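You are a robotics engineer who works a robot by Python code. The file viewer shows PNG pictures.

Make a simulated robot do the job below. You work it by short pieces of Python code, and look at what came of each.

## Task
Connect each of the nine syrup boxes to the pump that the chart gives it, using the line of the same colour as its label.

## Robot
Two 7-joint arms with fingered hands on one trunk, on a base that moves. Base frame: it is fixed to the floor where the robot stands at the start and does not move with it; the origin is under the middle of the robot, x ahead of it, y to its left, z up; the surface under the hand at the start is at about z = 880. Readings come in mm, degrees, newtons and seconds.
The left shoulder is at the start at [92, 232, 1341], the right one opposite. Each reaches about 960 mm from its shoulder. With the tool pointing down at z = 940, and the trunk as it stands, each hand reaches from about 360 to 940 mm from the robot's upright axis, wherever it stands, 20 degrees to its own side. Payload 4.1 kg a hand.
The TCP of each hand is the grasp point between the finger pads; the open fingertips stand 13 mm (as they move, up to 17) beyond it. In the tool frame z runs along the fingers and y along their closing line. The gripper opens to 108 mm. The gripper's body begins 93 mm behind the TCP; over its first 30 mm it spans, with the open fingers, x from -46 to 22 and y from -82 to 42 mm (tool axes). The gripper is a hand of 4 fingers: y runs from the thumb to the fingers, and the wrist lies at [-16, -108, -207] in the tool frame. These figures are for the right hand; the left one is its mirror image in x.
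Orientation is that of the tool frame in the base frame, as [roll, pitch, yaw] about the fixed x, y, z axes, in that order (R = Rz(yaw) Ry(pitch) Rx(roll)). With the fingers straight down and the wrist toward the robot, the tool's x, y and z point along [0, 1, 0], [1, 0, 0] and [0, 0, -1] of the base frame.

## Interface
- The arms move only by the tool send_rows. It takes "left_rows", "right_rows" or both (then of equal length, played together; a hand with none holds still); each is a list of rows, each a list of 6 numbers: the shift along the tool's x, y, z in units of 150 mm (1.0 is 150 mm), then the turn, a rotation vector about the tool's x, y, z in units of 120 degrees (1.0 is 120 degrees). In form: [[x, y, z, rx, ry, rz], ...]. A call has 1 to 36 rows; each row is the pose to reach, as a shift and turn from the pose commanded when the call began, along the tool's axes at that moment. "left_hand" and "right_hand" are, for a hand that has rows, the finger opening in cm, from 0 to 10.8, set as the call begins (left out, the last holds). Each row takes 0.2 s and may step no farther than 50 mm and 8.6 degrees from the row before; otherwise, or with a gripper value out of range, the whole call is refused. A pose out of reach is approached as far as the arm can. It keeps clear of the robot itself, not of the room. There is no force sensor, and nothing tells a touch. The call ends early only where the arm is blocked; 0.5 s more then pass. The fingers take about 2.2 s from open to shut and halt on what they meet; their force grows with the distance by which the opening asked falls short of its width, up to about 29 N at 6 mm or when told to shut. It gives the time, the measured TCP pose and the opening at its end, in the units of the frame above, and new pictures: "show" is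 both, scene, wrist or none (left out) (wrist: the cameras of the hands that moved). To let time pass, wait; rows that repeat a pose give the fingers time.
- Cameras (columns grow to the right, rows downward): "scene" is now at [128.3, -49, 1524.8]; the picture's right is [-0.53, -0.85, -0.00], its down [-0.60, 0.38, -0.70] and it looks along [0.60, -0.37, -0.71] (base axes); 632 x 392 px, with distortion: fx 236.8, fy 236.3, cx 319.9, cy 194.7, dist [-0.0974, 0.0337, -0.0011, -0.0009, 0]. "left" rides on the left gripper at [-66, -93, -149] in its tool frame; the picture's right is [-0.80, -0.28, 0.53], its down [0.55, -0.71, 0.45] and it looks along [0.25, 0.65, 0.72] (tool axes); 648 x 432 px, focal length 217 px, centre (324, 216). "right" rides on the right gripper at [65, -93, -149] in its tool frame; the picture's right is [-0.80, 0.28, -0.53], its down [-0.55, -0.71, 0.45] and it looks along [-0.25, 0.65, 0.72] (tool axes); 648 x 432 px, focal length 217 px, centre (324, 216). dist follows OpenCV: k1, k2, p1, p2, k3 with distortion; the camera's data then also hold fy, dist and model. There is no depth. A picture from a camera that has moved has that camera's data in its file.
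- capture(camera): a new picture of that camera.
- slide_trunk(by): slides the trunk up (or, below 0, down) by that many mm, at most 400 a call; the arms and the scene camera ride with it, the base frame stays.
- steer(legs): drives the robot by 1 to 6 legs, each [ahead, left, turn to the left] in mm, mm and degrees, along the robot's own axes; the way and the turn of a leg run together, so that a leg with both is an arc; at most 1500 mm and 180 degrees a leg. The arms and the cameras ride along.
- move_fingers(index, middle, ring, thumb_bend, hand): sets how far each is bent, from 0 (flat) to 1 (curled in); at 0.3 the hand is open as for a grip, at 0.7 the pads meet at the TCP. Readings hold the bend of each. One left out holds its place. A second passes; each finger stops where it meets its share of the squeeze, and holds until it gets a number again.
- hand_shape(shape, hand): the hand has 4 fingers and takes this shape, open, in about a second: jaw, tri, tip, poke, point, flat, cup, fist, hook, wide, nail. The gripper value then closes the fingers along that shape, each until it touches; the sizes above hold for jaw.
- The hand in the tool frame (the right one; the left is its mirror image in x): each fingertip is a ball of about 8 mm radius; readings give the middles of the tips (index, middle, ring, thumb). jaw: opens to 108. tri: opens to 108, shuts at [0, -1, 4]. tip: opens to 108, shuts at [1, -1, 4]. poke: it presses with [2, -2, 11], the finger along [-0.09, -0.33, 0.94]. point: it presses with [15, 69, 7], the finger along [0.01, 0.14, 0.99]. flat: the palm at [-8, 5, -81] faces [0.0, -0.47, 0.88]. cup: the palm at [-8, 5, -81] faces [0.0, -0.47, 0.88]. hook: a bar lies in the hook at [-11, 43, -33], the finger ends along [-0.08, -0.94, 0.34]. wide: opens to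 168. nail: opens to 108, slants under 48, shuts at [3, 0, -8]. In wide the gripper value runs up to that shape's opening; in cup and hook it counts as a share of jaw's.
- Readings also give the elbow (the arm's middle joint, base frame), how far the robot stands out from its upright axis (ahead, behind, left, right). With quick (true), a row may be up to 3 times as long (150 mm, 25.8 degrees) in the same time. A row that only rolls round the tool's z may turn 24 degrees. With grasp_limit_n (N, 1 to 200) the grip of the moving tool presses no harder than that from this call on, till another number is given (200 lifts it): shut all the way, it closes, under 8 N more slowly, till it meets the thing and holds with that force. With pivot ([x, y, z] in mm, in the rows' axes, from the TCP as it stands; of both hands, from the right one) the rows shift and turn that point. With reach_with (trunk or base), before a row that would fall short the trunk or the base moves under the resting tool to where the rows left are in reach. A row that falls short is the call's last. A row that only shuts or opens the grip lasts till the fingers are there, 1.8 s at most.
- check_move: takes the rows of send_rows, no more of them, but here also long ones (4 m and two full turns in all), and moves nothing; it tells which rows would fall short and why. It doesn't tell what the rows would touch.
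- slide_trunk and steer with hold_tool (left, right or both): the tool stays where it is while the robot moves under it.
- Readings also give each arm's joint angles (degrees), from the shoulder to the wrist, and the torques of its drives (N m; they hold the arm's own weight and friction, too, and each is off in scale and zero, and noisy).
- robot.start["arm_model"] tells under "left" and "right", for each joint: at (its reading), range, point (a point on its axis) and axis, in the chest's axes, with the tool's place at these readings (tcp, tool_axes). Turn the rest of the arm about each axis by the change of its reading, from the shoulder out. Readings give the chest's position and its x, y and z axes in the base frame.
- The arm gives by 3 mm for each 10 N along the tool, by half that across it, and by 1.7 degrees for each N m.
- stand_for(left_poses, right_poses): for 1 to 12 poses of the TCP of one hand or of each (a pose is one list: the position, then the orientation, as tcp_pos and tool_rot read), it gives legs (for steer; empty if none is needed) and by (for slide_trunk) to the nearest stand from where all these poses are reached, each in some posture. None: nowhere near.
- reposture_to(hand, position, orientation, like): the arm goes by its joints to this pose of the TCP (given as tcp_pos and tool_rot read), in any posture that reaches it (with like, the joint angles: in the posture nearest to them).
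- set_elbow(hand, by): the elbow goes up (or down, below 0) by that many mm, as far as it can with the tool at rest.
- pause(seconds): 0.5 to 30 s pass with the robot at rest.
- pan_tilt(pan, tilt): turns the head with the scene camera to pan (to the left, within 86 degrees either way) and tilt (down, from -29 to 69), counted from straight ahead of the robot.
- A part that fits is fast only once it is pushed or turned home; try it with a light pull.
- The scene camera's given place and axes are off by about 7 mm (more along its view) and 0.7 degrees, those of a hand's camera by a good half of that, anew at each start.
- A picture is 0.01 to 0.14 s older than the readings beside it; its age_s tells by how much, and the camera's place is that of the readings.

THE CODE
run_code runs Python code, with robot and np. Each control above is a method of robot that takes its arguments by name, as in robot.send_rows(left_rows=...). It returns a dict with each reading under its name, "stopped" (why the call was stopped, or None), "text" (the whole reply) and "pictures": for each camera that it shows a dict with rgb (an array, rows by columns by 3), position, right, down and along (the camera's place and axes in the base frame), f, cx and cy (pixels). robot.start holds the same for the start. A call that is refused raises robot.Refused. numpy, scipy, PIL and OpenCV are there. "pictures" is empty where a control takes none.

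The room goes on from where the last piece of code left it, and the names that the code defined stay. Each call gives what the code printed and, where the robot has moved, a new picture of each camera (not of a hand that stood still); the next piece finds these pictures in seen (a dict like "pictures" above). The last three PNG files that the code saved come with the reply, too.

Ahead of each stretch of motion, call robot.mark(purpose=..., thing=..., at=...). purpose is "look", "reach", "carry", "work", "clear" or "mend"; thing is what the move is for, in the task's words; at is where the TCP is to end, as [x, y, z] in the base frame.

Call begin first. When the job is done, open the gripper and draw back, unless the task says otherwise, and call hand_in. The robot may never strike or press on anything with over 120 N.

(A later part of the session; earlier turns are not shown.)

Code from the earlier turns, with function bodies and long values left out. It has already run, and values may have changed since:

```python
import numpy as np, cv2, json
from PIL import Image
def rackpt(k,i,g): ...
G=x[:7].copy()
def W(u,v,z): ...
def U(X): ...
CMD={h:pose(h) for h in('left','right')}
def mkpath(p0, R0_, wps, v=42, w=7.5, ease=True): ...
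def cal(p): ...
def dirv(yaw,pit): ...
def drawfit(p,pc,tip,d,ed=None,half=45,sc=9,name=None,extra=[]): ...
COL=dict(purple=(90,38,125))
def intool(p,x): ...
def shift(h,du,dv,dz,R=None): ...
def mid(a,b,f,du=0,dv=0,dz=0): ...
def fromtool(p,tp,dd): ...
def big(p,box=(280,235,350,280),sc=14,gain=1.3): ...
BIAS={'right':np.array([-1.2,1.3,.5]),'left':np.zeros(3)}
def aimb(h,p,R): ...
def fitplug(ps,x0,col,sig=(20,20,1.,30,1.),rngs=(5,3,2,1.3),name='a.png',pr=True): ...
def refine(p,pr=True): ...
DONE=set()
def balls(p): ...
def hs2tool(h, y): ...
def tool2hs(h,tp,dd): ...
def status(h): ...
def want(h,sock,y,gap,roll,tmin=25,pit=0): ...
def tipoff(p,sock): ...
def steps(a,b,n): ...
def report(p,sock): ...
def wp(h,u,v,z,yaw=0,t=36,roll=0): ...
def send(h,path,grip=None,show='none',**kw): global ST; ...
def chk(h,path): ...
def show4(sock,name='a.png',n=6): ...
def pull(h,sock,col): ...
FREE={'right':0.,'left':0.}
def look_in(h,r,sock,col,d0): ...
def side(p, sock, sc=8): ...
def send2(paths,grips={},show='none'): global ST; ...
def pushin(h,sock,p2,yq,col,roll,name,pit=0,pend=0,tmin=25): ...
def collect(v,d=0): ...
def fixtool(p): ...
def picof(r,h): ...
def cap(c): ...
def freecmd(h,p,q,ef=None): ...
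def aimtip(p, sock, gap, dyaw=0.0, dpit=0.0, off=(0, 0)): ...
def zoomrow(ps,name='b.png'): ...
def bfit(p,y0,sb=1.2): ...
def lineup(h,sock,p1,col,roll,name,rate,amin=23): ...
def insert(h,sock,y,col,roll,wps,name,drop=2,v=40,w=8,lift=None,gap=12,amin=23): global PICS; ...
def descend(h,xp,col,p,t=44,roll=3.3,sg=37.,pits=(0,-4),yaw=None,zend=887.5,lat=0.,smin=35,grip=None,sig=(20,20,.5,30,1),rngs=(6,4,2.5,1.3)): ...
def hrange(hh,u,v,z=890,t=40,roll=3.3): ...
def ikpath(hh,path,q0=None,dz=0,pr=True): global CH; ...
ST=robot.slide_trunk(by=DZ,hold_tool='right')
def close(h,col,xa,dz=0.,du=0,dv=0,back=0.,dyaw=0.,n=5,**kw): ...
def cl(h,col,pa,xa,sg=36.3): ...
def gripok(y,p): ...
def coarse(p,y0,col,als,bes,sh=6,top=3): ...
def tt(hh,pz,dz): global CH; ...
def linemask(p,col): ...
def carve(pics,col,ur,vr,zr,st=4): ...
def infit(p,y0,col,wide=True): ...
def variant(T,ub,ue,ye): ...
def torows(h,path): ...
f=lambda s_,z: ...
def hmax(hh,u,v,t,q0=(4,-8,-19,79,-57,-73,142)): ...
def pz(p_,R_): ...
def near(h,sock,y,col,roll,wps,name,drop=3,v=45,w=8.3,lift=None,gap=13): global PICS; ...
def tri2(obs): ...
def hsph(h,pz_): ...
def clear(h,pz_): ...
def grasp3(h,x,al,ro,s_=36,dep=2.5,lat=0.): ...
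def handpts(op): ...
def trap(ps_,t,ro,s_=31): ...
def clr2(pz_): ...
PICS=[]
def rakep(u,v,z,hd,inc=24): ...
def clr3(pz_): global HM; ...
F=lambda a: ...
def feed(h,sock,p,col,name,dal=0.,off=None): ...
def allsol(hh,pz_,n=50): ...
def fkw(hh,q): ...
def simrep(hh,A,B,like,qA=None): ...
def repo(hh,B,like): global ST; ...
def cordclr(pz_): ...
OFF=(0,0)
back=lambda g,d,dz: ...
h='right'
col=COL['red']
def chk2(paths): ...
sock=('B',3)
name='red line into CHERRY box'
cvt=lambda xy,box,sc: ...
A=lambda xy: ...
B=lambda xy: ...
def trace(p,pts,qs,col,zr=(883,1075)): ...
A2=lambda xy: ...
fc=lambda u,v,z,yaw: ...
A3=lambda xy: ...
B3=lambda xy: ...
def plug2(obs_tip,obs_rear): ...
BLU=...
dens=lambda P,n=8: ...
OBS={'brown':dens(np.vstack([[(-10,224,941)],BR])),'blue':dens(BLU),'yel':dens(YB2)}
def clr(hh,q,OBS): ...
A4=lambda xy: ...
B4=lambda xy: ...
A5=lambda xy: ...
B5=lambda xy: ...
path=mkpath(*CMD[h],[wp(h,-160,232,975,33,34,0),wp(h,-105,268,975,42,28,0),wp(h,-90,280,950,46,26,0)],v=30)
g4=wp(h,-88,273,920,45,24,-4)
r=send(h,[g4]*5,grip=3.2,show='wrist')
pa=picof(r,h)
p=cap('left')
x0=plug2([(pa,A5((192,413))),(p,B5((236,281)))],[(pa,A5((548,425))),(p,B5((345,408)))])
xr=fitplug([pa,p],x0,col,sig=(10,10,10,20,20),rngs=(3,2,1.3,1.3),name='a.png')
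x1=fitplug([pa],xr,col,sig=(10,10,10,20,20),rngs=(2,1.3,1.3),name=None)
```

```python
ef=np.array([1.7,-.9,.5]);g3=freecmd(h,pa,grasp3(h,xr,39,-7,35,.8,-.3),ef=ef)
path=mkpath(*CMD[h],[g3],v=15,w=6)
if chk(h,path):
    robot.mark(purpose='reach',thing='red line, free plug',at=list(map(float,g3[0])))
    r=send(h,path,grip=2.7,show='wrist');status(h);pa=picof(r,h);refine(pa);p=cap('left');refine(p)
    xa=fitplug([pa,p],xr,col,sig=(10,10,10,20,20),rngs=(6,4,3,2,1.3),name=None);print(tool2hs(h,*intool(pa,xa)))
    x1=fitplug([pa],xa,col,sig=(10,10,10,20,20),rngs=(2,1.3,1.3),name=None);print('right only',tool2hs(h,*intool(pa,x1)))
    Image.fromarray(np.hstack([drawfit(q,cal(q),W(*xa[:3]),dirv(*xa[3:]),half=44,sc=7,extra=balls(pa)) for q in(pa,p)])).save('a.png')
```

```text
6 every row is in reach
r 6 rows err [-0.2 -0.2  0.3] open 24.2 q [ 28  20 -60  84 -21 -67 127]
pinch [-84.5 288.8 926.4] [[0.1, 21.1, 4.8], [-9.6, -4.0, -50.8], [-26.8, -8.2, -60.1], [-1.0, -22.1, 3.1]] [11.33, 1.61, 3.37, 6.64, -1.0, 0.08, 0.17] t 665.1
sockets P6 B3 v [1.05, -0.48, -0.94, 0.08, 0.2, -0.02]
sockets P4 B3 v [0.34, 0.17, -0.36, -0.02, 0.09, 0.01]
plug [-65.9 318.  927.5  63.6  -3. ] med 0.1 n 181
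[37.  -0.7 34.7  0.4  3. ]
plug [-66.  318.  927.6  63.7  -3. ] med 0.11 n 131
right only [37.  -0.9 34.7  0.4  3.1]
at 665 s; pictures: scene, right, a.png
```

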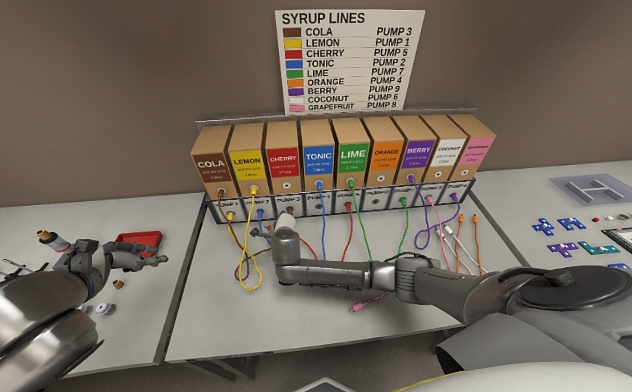

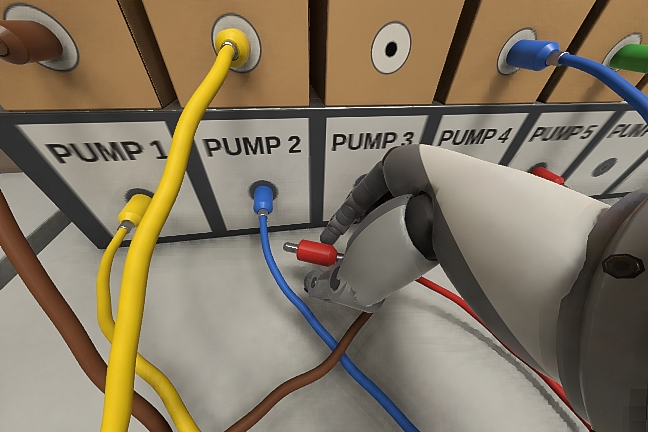

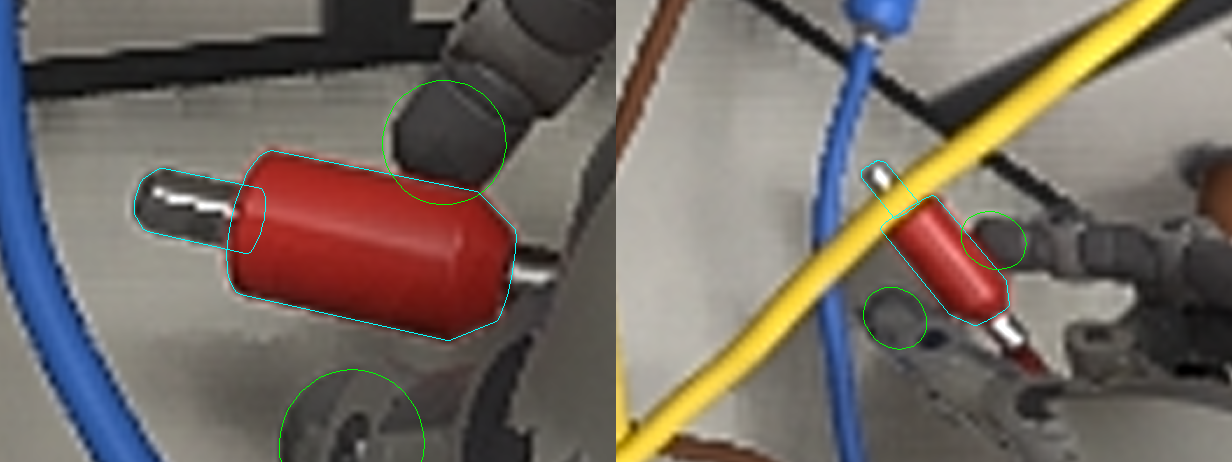

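```python
r=send(h,[shift(h,-.2,-.5,1.5)],show='wrist');status(h);pa=picof(r,h);refine(pa)
xa=fitplug([pa],xa,col,sig=(10,10,10,20,20),rngs=(3,2,1.3,1.3),name=None);print('right only',tool2hs(h,*intool(pa,xa)))
```

```text
r 1 rows err [ 0.6 -1.3 -0.1] open 24.2 q [ 28  20 -60  84 -21 -67 127]
pinch [-84.  287.1 927.5] [[0.1, 21.1, 4.8], [-9.6, -4.0, -50.8], [-26.8, -8.2, -60.1], [-1.0, -22.1, 3.1]] [11.89, 1.79, 3.54, 7.57, -0.99, -0.01, 0.09] t 665.6
sockets P6 B3 v [0.31, -0.15, -0.02, 0.02, 0.01, -0.01]
plug [-65.6 317.9 927.4  63.5  -3.1] med 0.1 n 129
right only [37.3 -0.6 35.  -0.6  1.3]
at 666 s; pictures: scene
```

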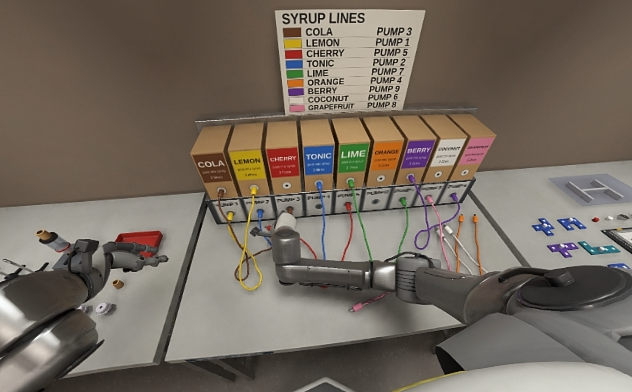

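```python
Rb,y=close(h,col,xa,dz=.3,back=0,n=3)
y=infit(Rb,y,col);print(y,Rb['score'],Rb['tips'][[0,3]])
for roll in(70,80,88):
    w2=[wp(h,-95,258,985,44,36,22),wp(h,-88,232,1035,18,36,roll-25)];lift=shift(h,-3,-6,20)
    pre=aimb(h,*want(h,sock,y-[1,0,0,0,0],11,roll));path=mkpath(*CMD[h],[lift]+w2+[pre],v=45,w=8.4);print(roll,clr(h,pre,OBS));chk(h,path)
```

```text
r 3 rows err [ 0.5 -1.  -0.2] open 11.2 q [ 28  20 -60  84 -21 -67 127]
pinch [-84.  287.4 927.7] [[1.2, 12.2, 4.8], [-8.7, -4.1, -59.4], [-26.9, -5.8, -68.7], [0.0, -15.5, 3.5]] [11.85, 2.13, 3.78, 6.88, -0.99, 0.03, 0.18] t 667.3
in hand [36.1 -5.1 35.8 -0.8  1.3] [(94, 36.1)] hrel 1.5
[35.9 -5.5 35.7 -0.9  1.6] 95.5753205894009 [[  1.2  12.2   4.8]
 [  0.  -15.5   3.5]]
70 {'brown': (91, 5), 'blue': (24, 9), 'yel': (95, 0), 'table': (147, 6), 'rack': (37, 0)}
15 every row is in reach
80 {'brown': (87, 6), 'blue': (14, 9), 'yel': (99, 0), 'table': (141, 7), 'rack': (37, 0)}
16 every row is in reach
88 {'brown': (83, 6), 'blue': (10, 9), 'yel': (102, 0), 'table': (136, 7), 'rack': (37, 0)}
16 every row is in reach
at 668 s; pictures: scene, right, b.png
```

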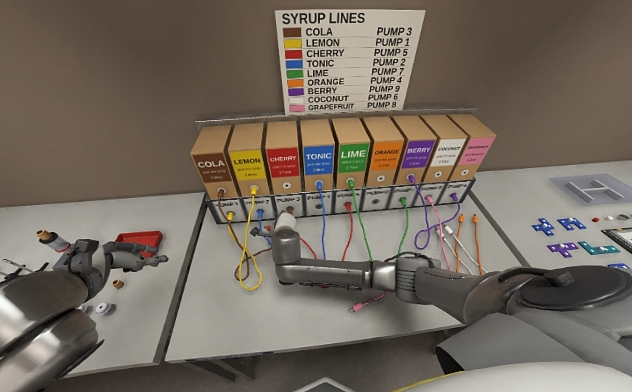

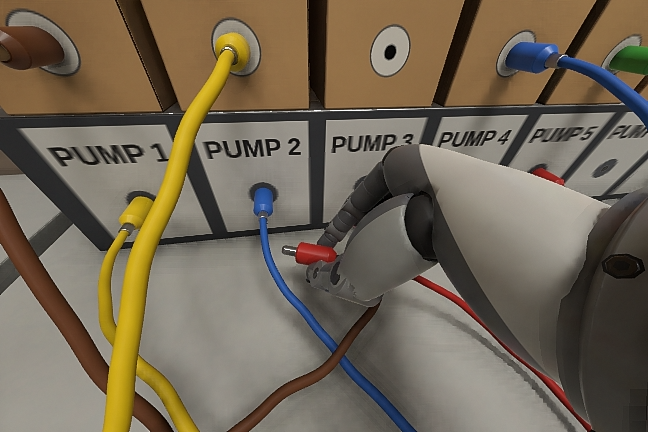

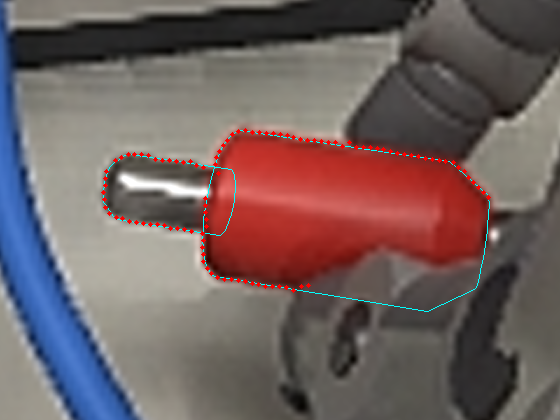

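```python
roll=76
gq=lambda x,ro:grasp3(h,np.array(x,float),36,ro,35.7,1.5)
w2=[gq([-70,300,965,54,5],14),gq([-62,262,1018,33,14],47),gq([-45,232,1060,10,11],71)]
BIAS['right']=np.array([-.3,-.8,.7])
pre=aimb(h,*want(h,sock,y-[1,0,0,0,0],11,roll));path=mkpath(*CMD[h],[shift(h,-2,-3,14)]+w2+[pre],v=45,w=8.4)
print([min(v[0] for v in clr(h,q,OBS).values()) for q in path])
if chk(h,path):
    ok=insert(h,sock,y,col,roll,w2,name,lift=shift(h,-2,-3,14),v=45,w=8.4,drop=1,gap=11,amin=20);print(ok);show4(sock)
```

```text
[18, 27, 31, 28, 28, 26, 18, 13, 10, 14, 11, 11, 11, 15, 17, 18]
16 every row is in reach
r 16 rows err [ 0.6 -1.5 -0.3] open 11.8 q [ 20  10 -14 106  23 -84 166]
sockets P4 B3 v [0.21, 0.55, 0.05, -0.03, 0.01, -0.05]
t 671.1 y [ 34.4 -10.9  37.1   0.2   3. ] score [(86, 34.4), (83, 34.6), (62, 41.0)] tip off [-9.   0.2  1.3] [0.7 5.5]
   tips [[1.3, 11.9, 4.9], [0.0, -15.5, 3.5]] rate -0.3
r 6 rows err [-4.2 -0.1 -0.8] open 11.0 q [ 24  10 -12 102  28 -88 167]
   depth ('B', 3) [ 1.6 -0.7 -1.  -0.4  1.7] sd 0.23 score 51
   torq6 1.98
r 2 rows err [ 1.1 -1.8 -0.8] open 7.3 q [ 23  10 -12 105  27 -89 168]
sockets B3 v [0.82, 0.84, 0.06, -0.06, 0.06, -0.02]
t 674.0 y [34.1 -8.2 36.8  2.4  4.2] score [(83, 34.1)] tip off [-7.6 -4.  -2.4] [-0.3 -2.2]
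False
at 674 s; pictures: scene, right, a.png
```

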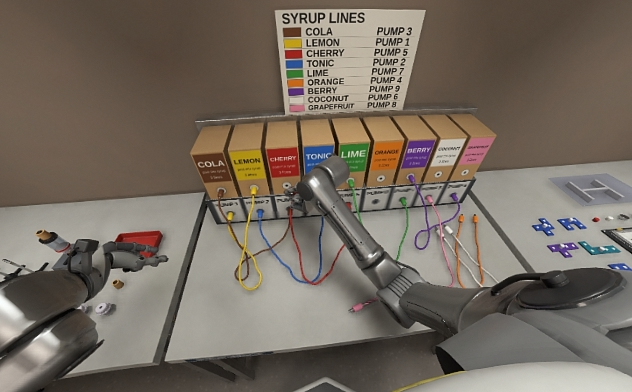

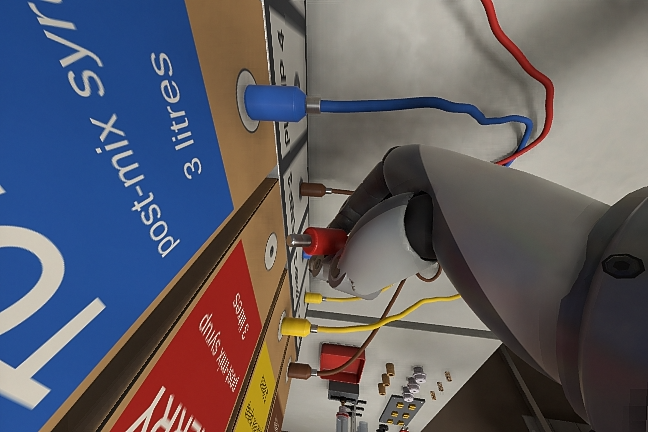

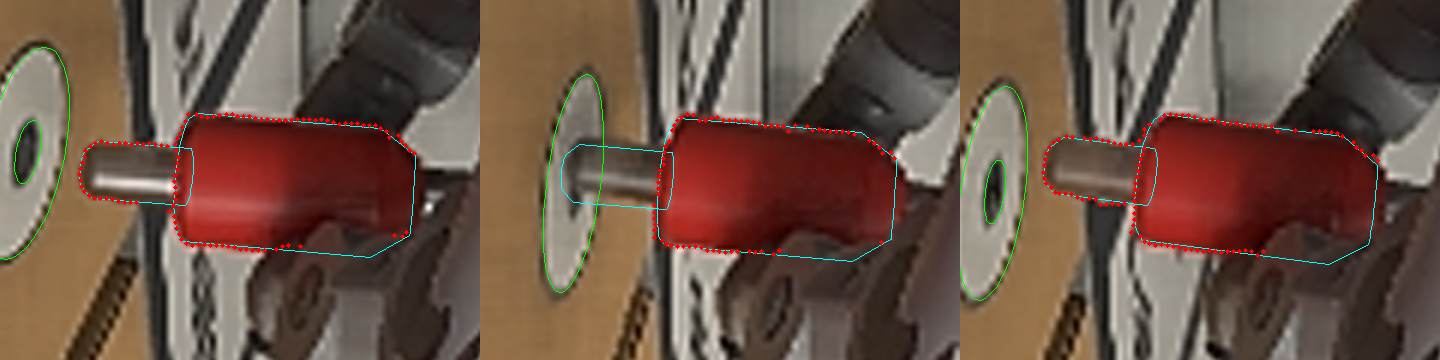

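```python
pa=cap('right');p=cap('left');refine(pa);refine(p);q=PICS[-1]
x0=fromtool(pa,*hs2tool(h,q['y']))
x1=fitplug([pa],x0,col,sig=(10,10,10,20,20),rngs=(2,1.3,1.3),name=None);print('right only',tool2hs(h,*intool(pa,x1)),x1[:3]-U(rackpt(*sock,G)))
x2=fitplug([pa,p],x1,col,sig=(10,10,10,20,20),rngs=(3,2,1.3,1.3),name=None);print('both',tool2hs(h,*intool(pa,x2)),x2[:3]-U(rackpt(*sock,G)))
Image.fromarray(np.hstack([drawfit(q_,cal(q_),W(*x2[:3]),dirv(*x2[3:]),half=44,sc=7,extra=balls(pa)) for q_ in(pa,p)])).save('a.png')
print(ST['time_s'],q['tips'][[0,3]],[ (pp['y'] if 'y' in pp else None) for pp in PICS])
```

```text
sockets B3 v [0.75, 0.8, 0.05, -0.06, 0.05, -0.02]
sockets P4 B3 v [0.26, -0.03, -0.18, -0.01, 0.09, -0.04]
plug [  -7.3  221.5 1054.6   -4.6   -2.1] med 0.1 n 21
right only [29.8 -7.1 37.1  4.2 -0.3] [-7.9 -2.2 -6.1]
plug [ -11.5  219.6 1055.6  -28.6    5.3] med 0.24 n 42
both [  4.6  -7.3  30.8   3.9 -12.1] [-12.1  -4.2  -5.2]
674.1 [[  3.7  10.7   4.9]
 [  0.4 -13.6   3.1]] [array([ 34.4, -10.9,  37.1,   0.2,   3. ]), None, array([34.1, -8.2, 36.8,  2.4,  4.2])]
at 675 s; pictures: a.png
```

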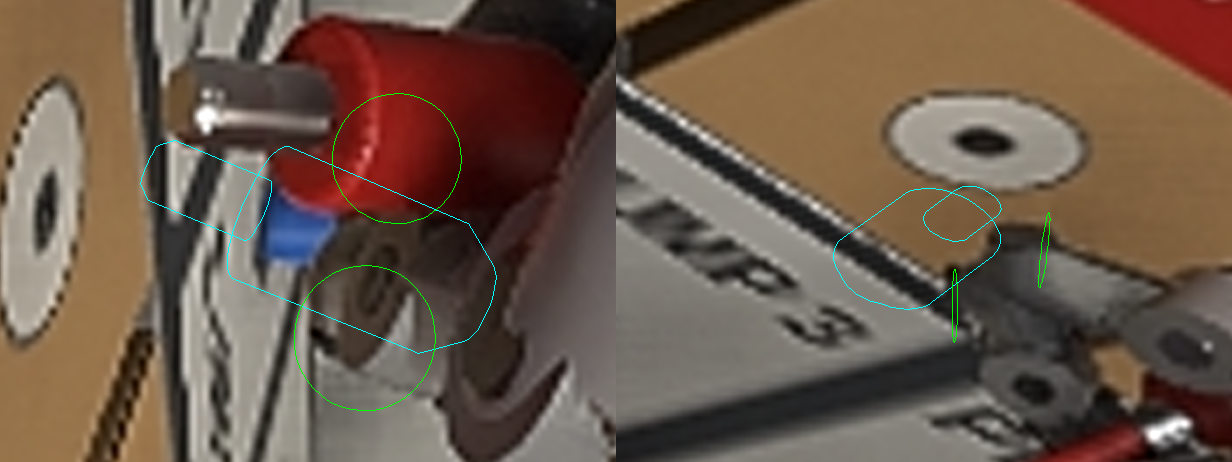

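```python
import linecache
ks=sorted([k for k in linecache.cache if str(k).startswith('code')],key=lambda k:int(k[4:]));print(len(ks))
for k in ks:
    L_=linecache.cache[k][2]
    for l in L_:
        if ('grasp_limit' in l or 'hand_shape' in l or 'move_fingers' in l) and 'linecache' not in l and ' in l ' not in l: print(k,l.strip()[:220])
print(ST['text'][:1800])
```

```text
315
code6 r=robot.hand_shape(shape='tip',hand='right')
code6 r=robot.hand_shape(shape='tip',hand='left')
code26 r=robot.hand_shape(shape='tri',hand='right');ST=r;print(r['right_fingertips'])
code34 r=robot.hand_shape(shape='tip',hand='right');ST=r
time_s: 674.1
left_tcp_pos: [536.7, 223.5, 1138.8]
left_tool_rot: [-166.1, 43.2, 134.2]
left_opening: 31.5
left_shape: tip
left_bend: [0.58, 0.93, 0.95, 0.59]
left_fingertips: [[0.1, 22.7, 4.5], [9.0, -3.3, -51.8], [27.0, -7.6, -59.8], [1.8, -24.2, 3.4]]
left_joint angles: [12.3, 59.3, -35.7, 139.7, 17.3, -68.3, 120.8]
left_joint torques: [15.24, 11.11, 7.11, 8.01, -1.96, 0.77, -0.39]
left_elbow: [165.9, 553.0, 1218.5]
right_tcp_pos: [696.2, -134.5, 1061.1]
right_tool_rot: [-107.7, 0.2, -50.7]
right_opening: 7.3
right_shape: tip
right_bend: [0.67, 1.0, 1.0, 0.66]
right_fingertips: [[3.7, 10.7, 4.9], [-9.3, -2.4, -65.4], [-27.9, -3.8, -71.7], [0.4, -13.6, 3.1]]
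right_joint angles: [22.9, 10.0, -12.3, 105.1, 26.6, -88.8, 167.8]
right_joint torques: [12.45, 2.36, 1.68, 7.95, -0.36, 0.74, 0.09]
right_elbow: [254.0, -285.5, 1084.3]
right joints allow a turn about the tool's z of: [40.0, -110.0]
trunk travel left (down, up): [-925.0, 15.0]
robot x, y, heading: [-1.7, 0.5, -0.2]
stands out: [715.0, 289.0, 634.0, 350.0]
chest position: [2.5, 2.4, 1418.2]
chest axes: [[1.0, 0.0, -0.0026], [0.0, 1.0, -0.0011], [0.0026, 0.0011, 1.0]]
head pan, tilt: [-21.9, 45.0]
at 675 s; pictures: none, as the robot has not moved
```

```python
path=mkpath(*CMD[h],[wp(h,-110,228,1045,10,36,50),wp(h,-190,215,995,20,38,15),wp(h,-225,205,955,25,40,0)],v=40,w=8.3)
path=path+mkpath(*path[-1],[wp(h,-160,232,975,33,34,0),wp(h,-105,268,975,42,28,0),wp(h,-90,280,950,46,26,0)],v=32)
if chk(h,path):
    robot.mark(purpose='mend',thing='red line, free plug',at=list(map(float,path[-1][0])))
    r=send(h,path,show='both');status(h);pa=picof(r,h);refine(pa);p=cap('left');refine(p)
    ps=cap('scene');refine(ps);Image.fromarray(big(ps,(240,190,400,330),8,1.2)).save('b.png')
```

```text
20 every row is in reach
r 20 rows err [ 0.5 -3.6 -0.9] open 0.0 q [ 30  12 -52  85 -13 -90 125]
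pinch [-89.5 276.4 949.1] [[1.8, 3.4, 3.1], [-9.4, -3.5, -63.7], [-27.6, -4.2, -70.6], [0.7, -6.5, 2.2]] [12.26, 1.03, 2.63, 7.54, -1.12, 0.07, 0.17] t 679.7
sockets P6 B3 B6 v [-0.56, -0.24, 0.05, -0.02, -0.04, -0.01]
sockets B3 v [0.29, -0.04, -0.31, -0.0, 0.09, -0.02]
sockets P4 P6 B3 B6 B8 B9 v [0.1, -0.02, 0.13, -0.0, 0.01, -0.0]
at 680 s; pictures: scene, right, b.png
```

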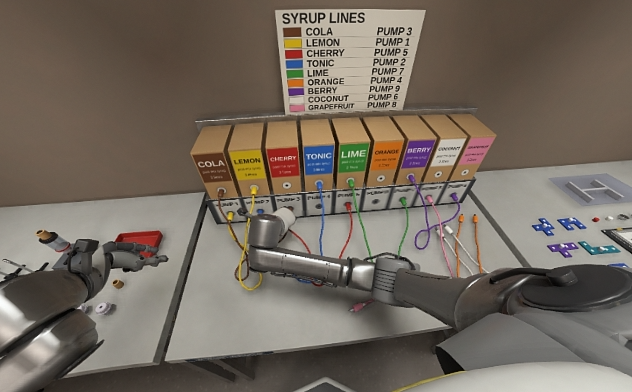

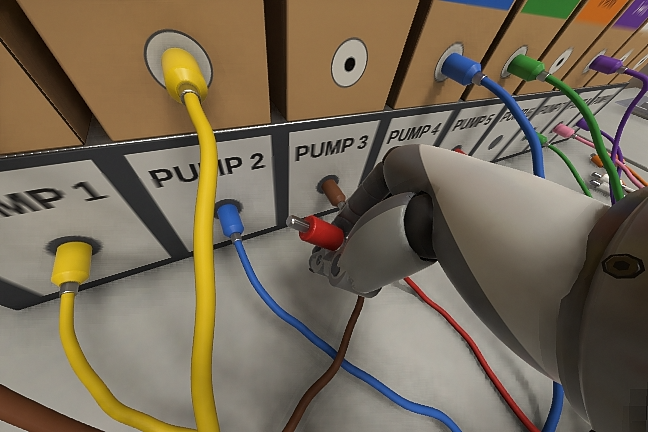

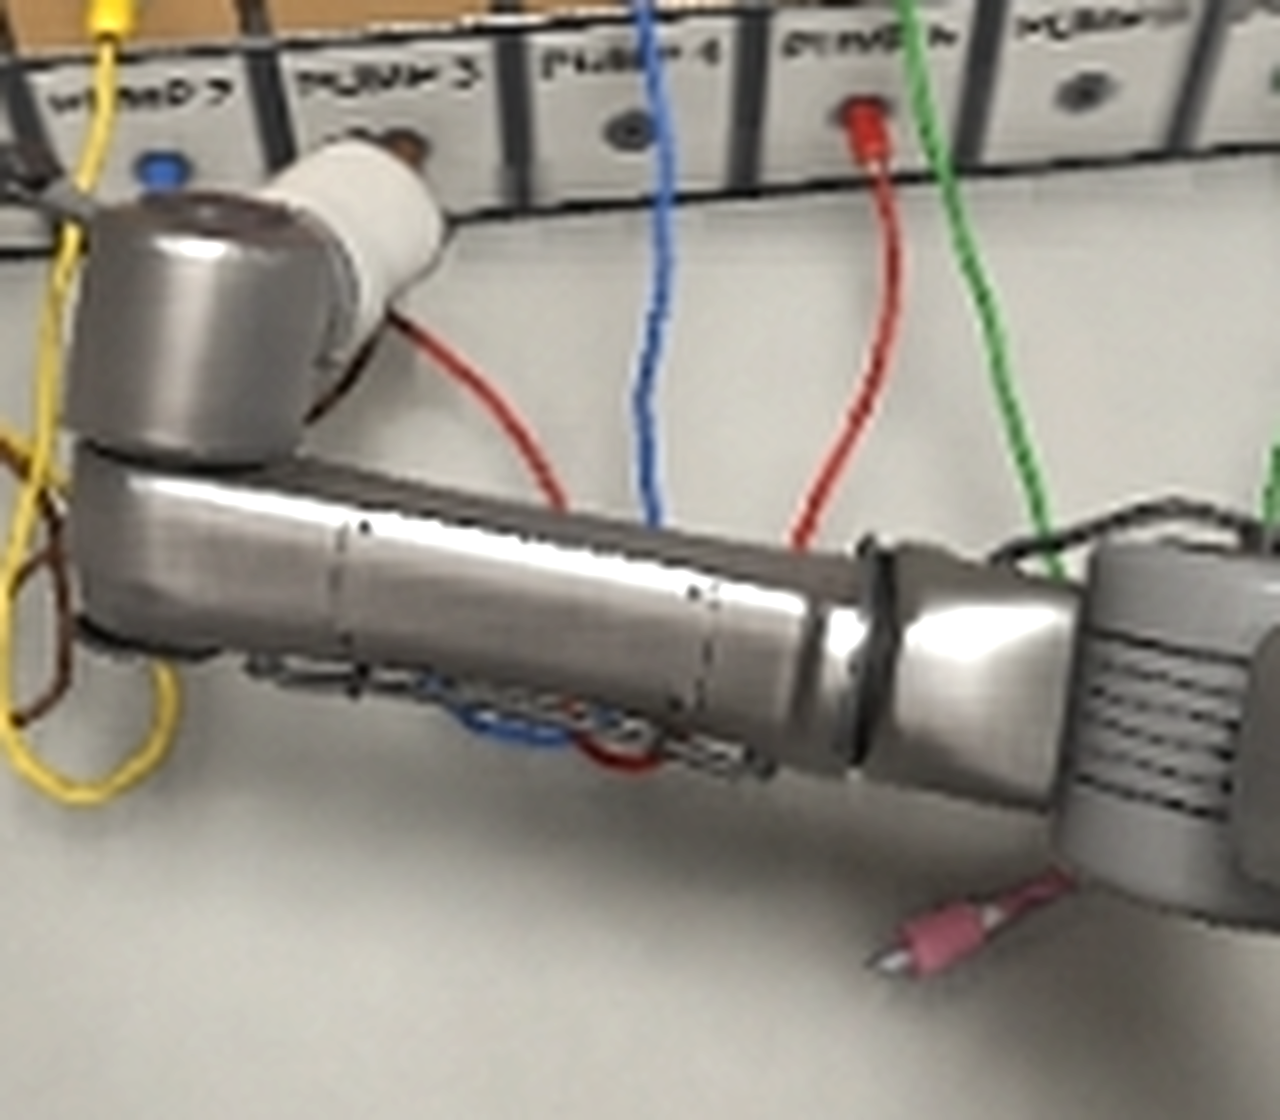

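```python
g4=wp(h,-82,279,921,48,24,-4)
r=send(h,[mid(CMD[h],g4,.5),g4]);r=send(h,[g4]*5,grip=3.2,show='wrist');status(h);pa=picof(r,h);refine(pa);p=cap('left');refine(p)
Image.fromarray(big(pa,(220,170,420,330),5,1.3)).save('a.png');Image.fromarray(big(p,(400,230,648,432),5,1.1)).save('b.png')
```

```text
r 2 rows err [ 2.5 -0.1  0.4] open 0.0 q [ 32  12 -56  78 -14 -86 126]
r 5 rows err [ 2.3 -0.5  0.6] open 33.2 q [ 32  12 -56  78 -14 -86 126]
pinch [-79.7 278.5 921.5] [[0.0, 22.3, 4.3], [-9.3, -4.3, -50.5], [-26.9, -7.5, -59.8], [-2.4, -25.3, 4.6]] [12.75, 0.57, 2.99, 7.08, -1.03, -0.15, 0.11] t 682.6
sockets P6 B3 B6 v [-0.3, -0.87, -0.17, 0.03, -0.08, -0.02]
sockets P4 B3 v [0.29, -0.01, -0.21, -0.01, 0.09, -0.04]
at 683 s; pictures: scene, right, a.png, b.png
```

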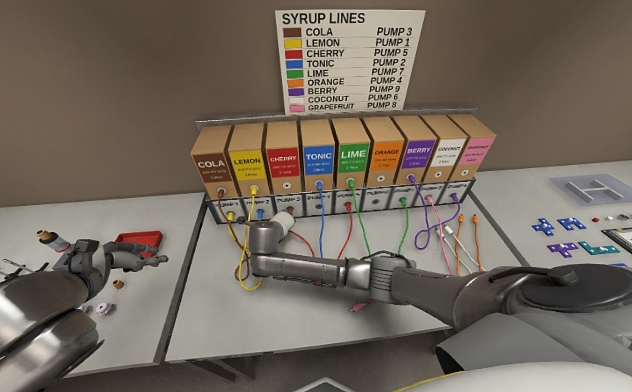

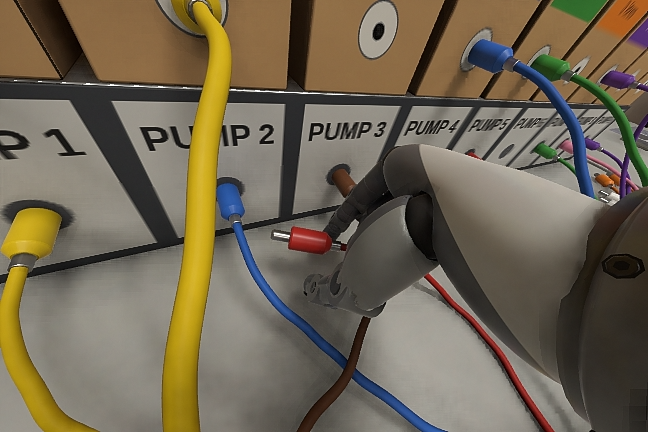

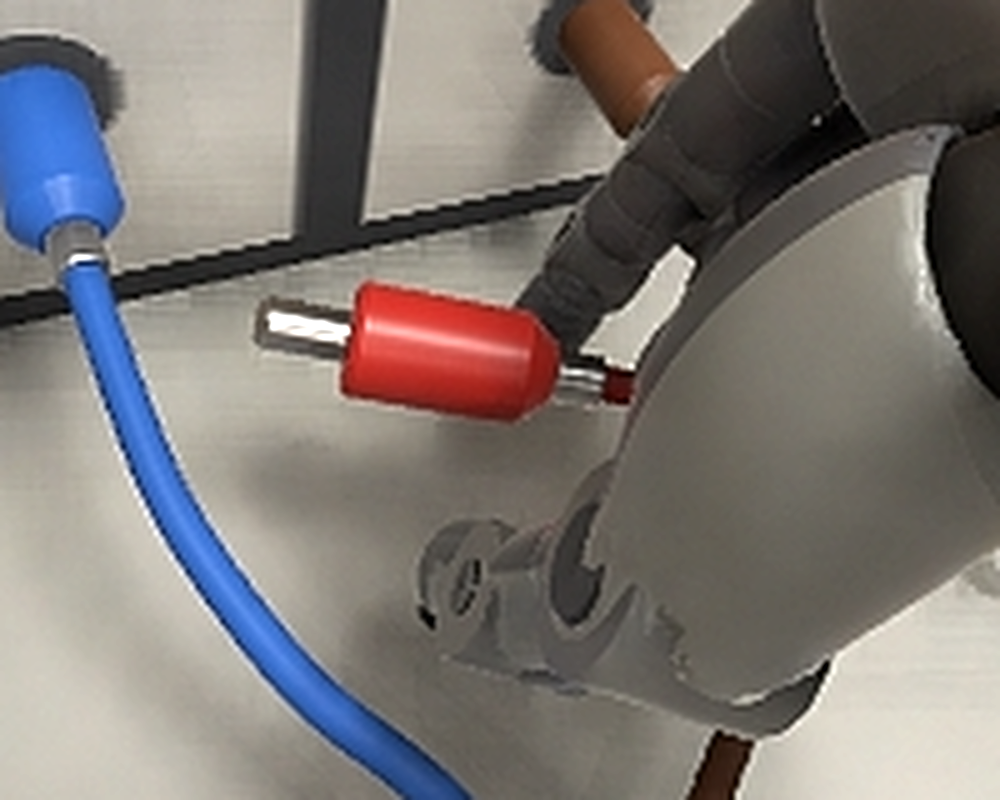

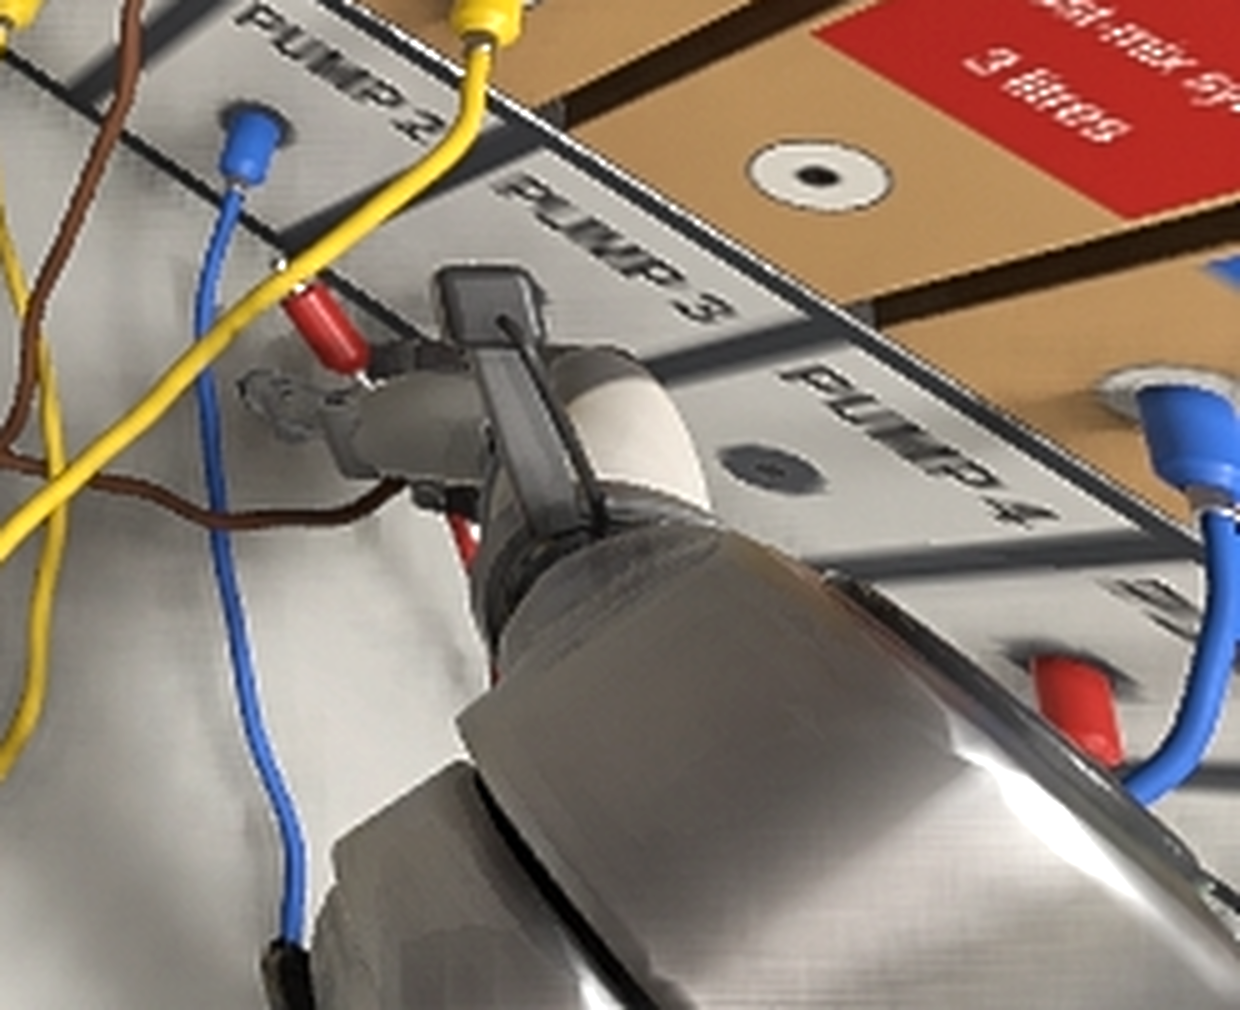

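```python
x0=plug2([(pa,A5((255,322))),(p,B5((276,261)))],[(pa,A5((603,383))),(p,B5((374,392)))])
xr=fitplug([pa,p],x0,col,sig=(10,10,10,20,20),rngs=(3,2,1.3,1.3),name=None);print(U(W(*xr[:3])-dirv(*xr[3:])*36),tool2hs(h,*intool(pa,xr)))
ef=np.array([.8,-.7,.4]);g3=freecmd(h,pa,grasp3(h,xr,37,-8,34.5,0.,-.5),ef=ef);print(clr(h,g3,OBS))
path=mkpath(*CMD[h],[g3],v=15,w=6)
if chk(h,path) and min(v[0] for v in clr(h,g3,OBS).values())>3:
    robot.mark(purpose='reach',thing='red line, free plug',at=list(map(float,g3[0])))
    r=send(h,path,grip=2.7,show='wrist');status(h);pa=picof(r,h);refine(pa);p=cap('left');refine(p)
    xa=fitplug([pa,p],xr,col,sig=(10,10,10,20,20),rngs=(6,4,3,2,1.3),name=None);print(tool2hs(h,*intool(pa,xa)))
    x1=fitplug([pa],xa,col,sig=(10,10,10,20,20),rngs=(2,1.3,1.3),name=None);print('right only',tool2hs(h,*intool(pa,x1)))
    Image.fromarray(np.hstack([drawfit(q,cal(q),W(*xa[:3]),dirv(*xa[3:]),half=44,sc=7,extra=balls(pa)) for q in(pa,p)])).save('a.png')
```

```text
plug [-57.6 313.7 942.8  66.    7.7] med 0.09 n 181
[-72.1 281.1 938. ] [ 14.5 -17.1  46.8   4.4  14.7]
{'brown': (12, 13), 'blue': (17, 0), 'yel': (75, 3), 'table': (46, 0), 'rack': (42, 6)}
7 every row is in reach
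r 7 rows err [-1.3 -3.2 -0.7] open 26.3 q [ 25  24 -59  84 -30 -55 138]
pinch [-75.9 282.5 936.9] [[0.1, 20.7, 3.4], [-10.1, -4.6, -50.1], [-27.2, -6.9, -60.0], [-0.5, -22.6, 3.0]] [10.78, 2.3, 4.5, 7.34, -0.91, 0.11, 0.15] t 684.4
sockets B3 v [-0.82, -0.49, -0.19, 0.04, -0.05, -0.04]
sockets P4 B3 v [0.31, -0.02, -0.23, 0.02, 0.07, -0.02]
plug [-58.2 314.2 940.6  64.3   4.7] med 0.15 n 163
[40.1  1.6 34.4 -0.7  1.4]
plug [-57.8 314.3 940.3  64.6   5.2] med 0.13 n 120
right only [39.5  1.4 34.6 -0.3  0.7]
at 684 s; pictures: scene, right, a.png
```

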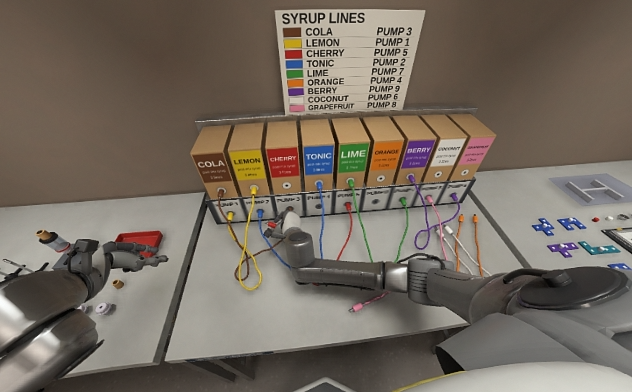

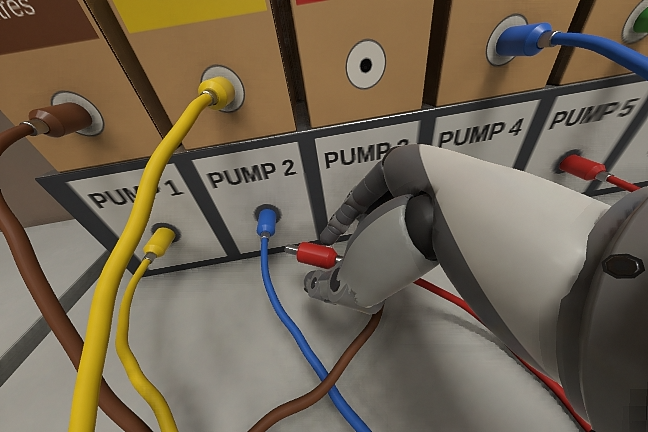

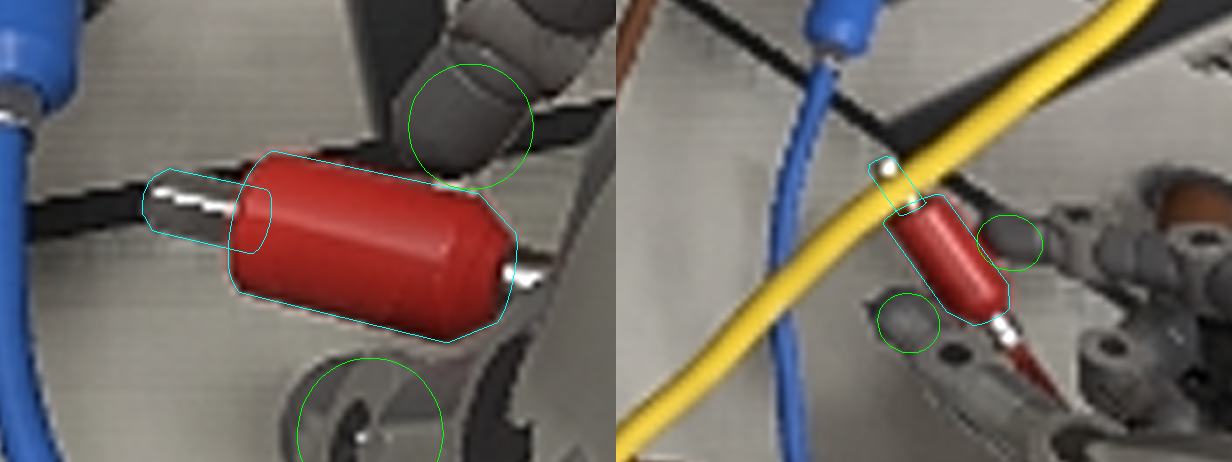

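```python
Rb,y=close(h,col,xa,dz=.9,back=.3,n=3,grasp_limit_n=13)
y=infit(Rb,y,col);print(y,Rb['score'],Rb['tips'][[0,3]],ST['right_bend'])
```

```text
r 3 rows err [ 0.5 -2.  -0.6] open 12.7 q [ 25  24 -59  84 -30 -55 138]
pinch [-74.2 283.5 937.9] [[1.2, 13.5, 4.6], [-10.2, -3.7, -57.1], [-26.8, -7.1, -66.5], [0.5, -14.9, 3.3]] [10.98, 2.89, 4.26, 7.29, -0.77, 0.01, 0.17] t 685.9
in hand [39.8  0.  35.  -1.1 -0.3] [(84, 39.8)] hrel -0.3
[39.3  0.1 34.7 -1.5  0.3] 88.174446342515 [[  1.2  13.5   4.6]
 [  0.5 -14.9   3.3]] [0.66, 0.96, 0.99, 0.65]
at 686 s; pictures: scene, right, b.png
```

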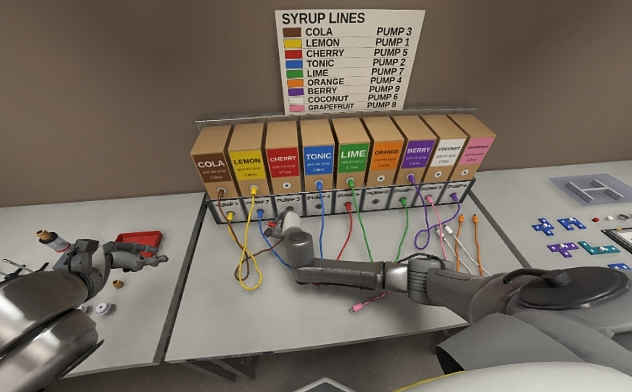

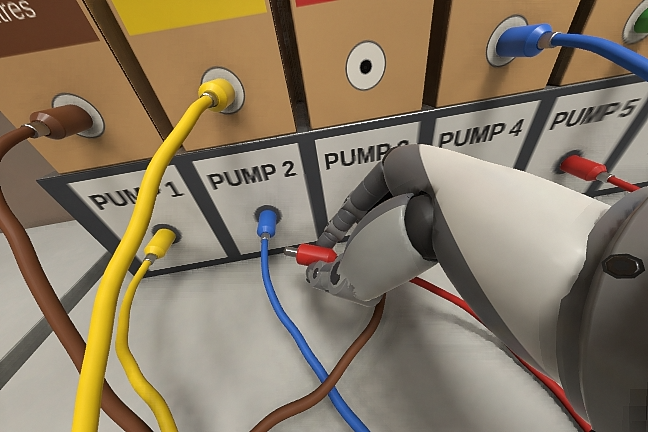

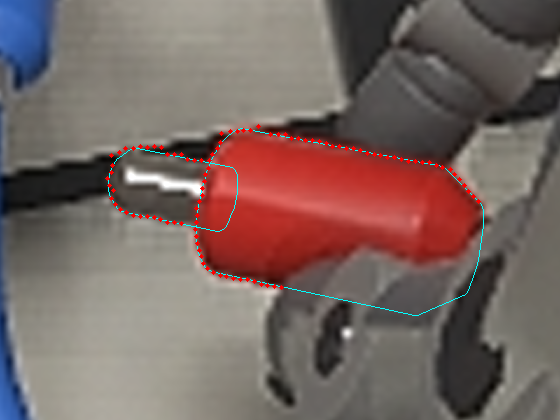

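```python
roll=76
gq=lambda x,ro:grasp3(h,np.array(x,float),39,ro,35,0)
w2=[gq([-65,297,975,54,9],14),gq([-60,262,1020,33,14],47),gq([-45,232,1060,10,10],71)]
BIAS['right']=np.array([.6,-1.5,-.2])
yq=y+[-1.5,-4,1,0,.5]
pre=aimb(h,*want(h,sock,yq,9,roll));path=mkpath(*CMD[h],[shift(h,-3,-3,12)]+w2+[pre],v=45,w=8.4)
if chk(h,path):
    robot.mark(purpose='carry',thing=name,at=list(map(float,pre[0])))
    r=send(h,path,show='wrist');p1=picof(r,h);refine(p1);FREE[h]=.6;y2=infit(p1,yq,col);PICS=[p1];report(p1,sock);print(p1['tips'][[0,3]]);show4(sock)
```

```text
15 every row is in reach
r 15 rows err [-1.3 -2.   0.2] open 12.2 q [ 19   7 -13 107  17 -83 165]
sockets P4 B3 v [0.84, 0.32, 0.8, -0.05, 0.07, -0.03]
t 689.3 y [38.5 -4.6 34.8 -1.3  0.7] score [(85, 38.5)] tip off [-11.6   2.2   0.1] [0.8 0.6]
[[  1.   13.    4.4]
 [ -0.3 -13.8   3.2]]
at 690 s; pictures: scene, right, a.png
```

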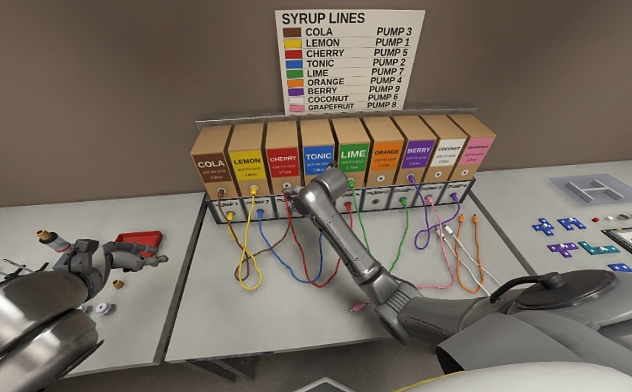

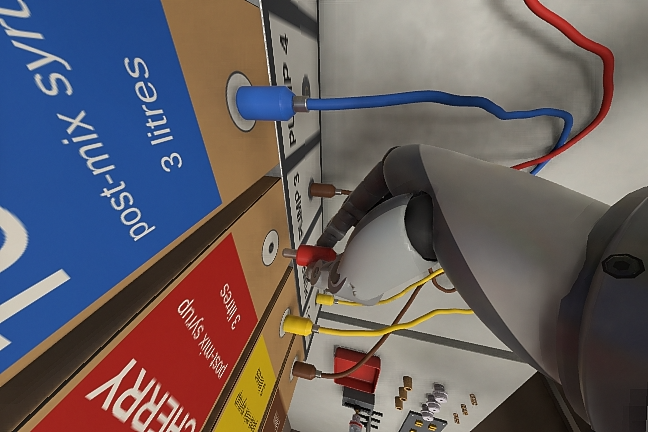

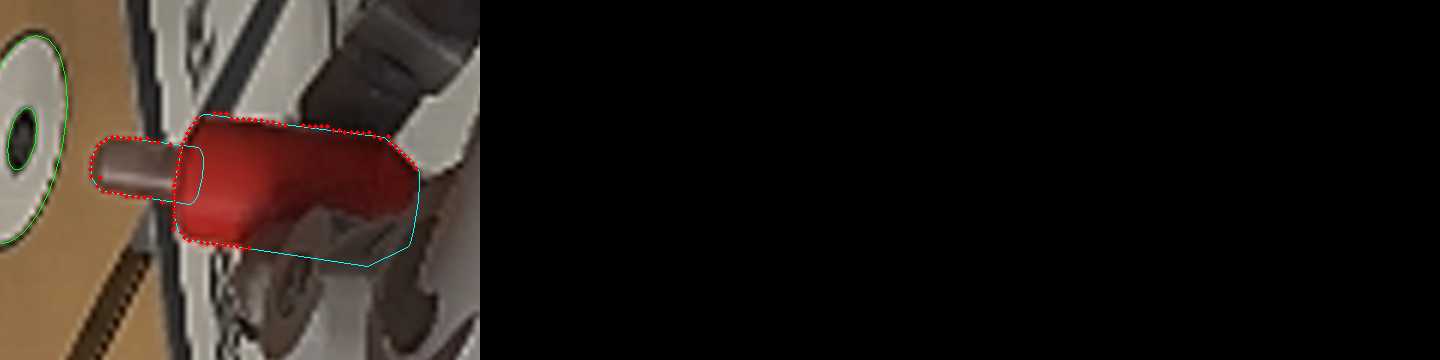

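```python
def near(h,sock,p1,col,name,gap=3.5):
    o,an=tipoff(p1,sock);ay=-np.clip(an[0],-6,6)*(abs(an[0])>2.5);ap=-np.clip(an[1],-6,6)*(abs(an[1])>2.5)
    f=lambda g:aimtip(p1,sock,g,ay,ap,OFF)
    robot.mark(purpose='work',thing=name,at=list(map(float,f(-14.5)[0])))
    r=send(h,[f(max(gap+2,(gap-o[0])/2)),f(gap)],show='wrist');q=picof(r,h);refine(q);infit(q,p1['y'],col,False);PICS.append(q);report(q,sock);return q
def home(h,sock,col,d):
    r=send(h,steps(CMD[h],shift(h,14.5-d+7,0,0),3),show='wrist',grasp_limit_n=200,grip=0);p4,d=look_in(h,r,sock,col,13)
    if d<13.2: return False
    return pull(h,sock,col)
def push(h,sock,q,col,name):
    f=lambda g:aimtip(q,sock,g,0,0,OFF);g0=-tipoff(q,sock)[0][0]
    r=send(h,[f(g) for g in(min(g0,2.5),0,-2.5,-5.5,-8.5)],show='wrist');DONE.add(sock);p3,d=look_in(h,r,sock,col,(1,7))
    if d<3.5 or p3['dscore']<22:
        DONE.discard(sock);print('MISS');robot.mark(purpose='mend',thing=name,at=list(map(float,f(4)[0])))
        r=send(h,[f(0),f(4)],show='wrist');q2=picof(r,h);refine(q2);infit(q2,q['y'],col);PICS.append(q2);report(q2,sock);return False
    if p3['tips'][0,1]-p3['tips'][3,1]<19: print('pinch has slipped');return False
    return home(h,sock,col,d)
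q=near(h,sock,p1,col,name)
if q['score']>60 and np.abs(tipoff(q,sock)[0][1:]).max()<3: print(push(h,sock,q,col,name))
show4(sock)
```

```text
r 2 rows err [-2.2 -1.6 -0.8] open 12.2 q [ 20   7 -13 106  18 -82 165]
sockets P4 B3 v [-0.61, 0.92, 0.64, -0.11, -0.06, -0.06]
t 691.1 y [38.6 -6.3 34.8 -1.4  0.7] score [(80, 38.6)] tip off [-3.6 -0.   1.1] [1.2 2.4]
r 5 rows err [-1.2 -1.1 -0. ] open 12.1 q [ 21   8 -12 103  19 -81 165]
   depth ('B', 3) [ 7.  -0.  -0.3  1.5  0.2] sd 0.35 score 53
   torq6 1.41
r 3 rows err [-7.6 -1.3  1.7] open 10.6 q [ 23   8 -12 101  20 -80 164]
   depth ('B', 3) [14.  -0.  -0.2  0.5 -0.4] sd 0.28 score 57
   torq6 3.18
r 2 rows err [2.9 0.7 1.8] open 10.1 q [ 22   8 -12 103  19 -81 165]
   depth ('B', 3) [13.8  0.  -0.2  0.9 -0.1] sd 0.29 score 58
   torq6 0.04
True
at 695 s; pictures: scene, right, a.png
```

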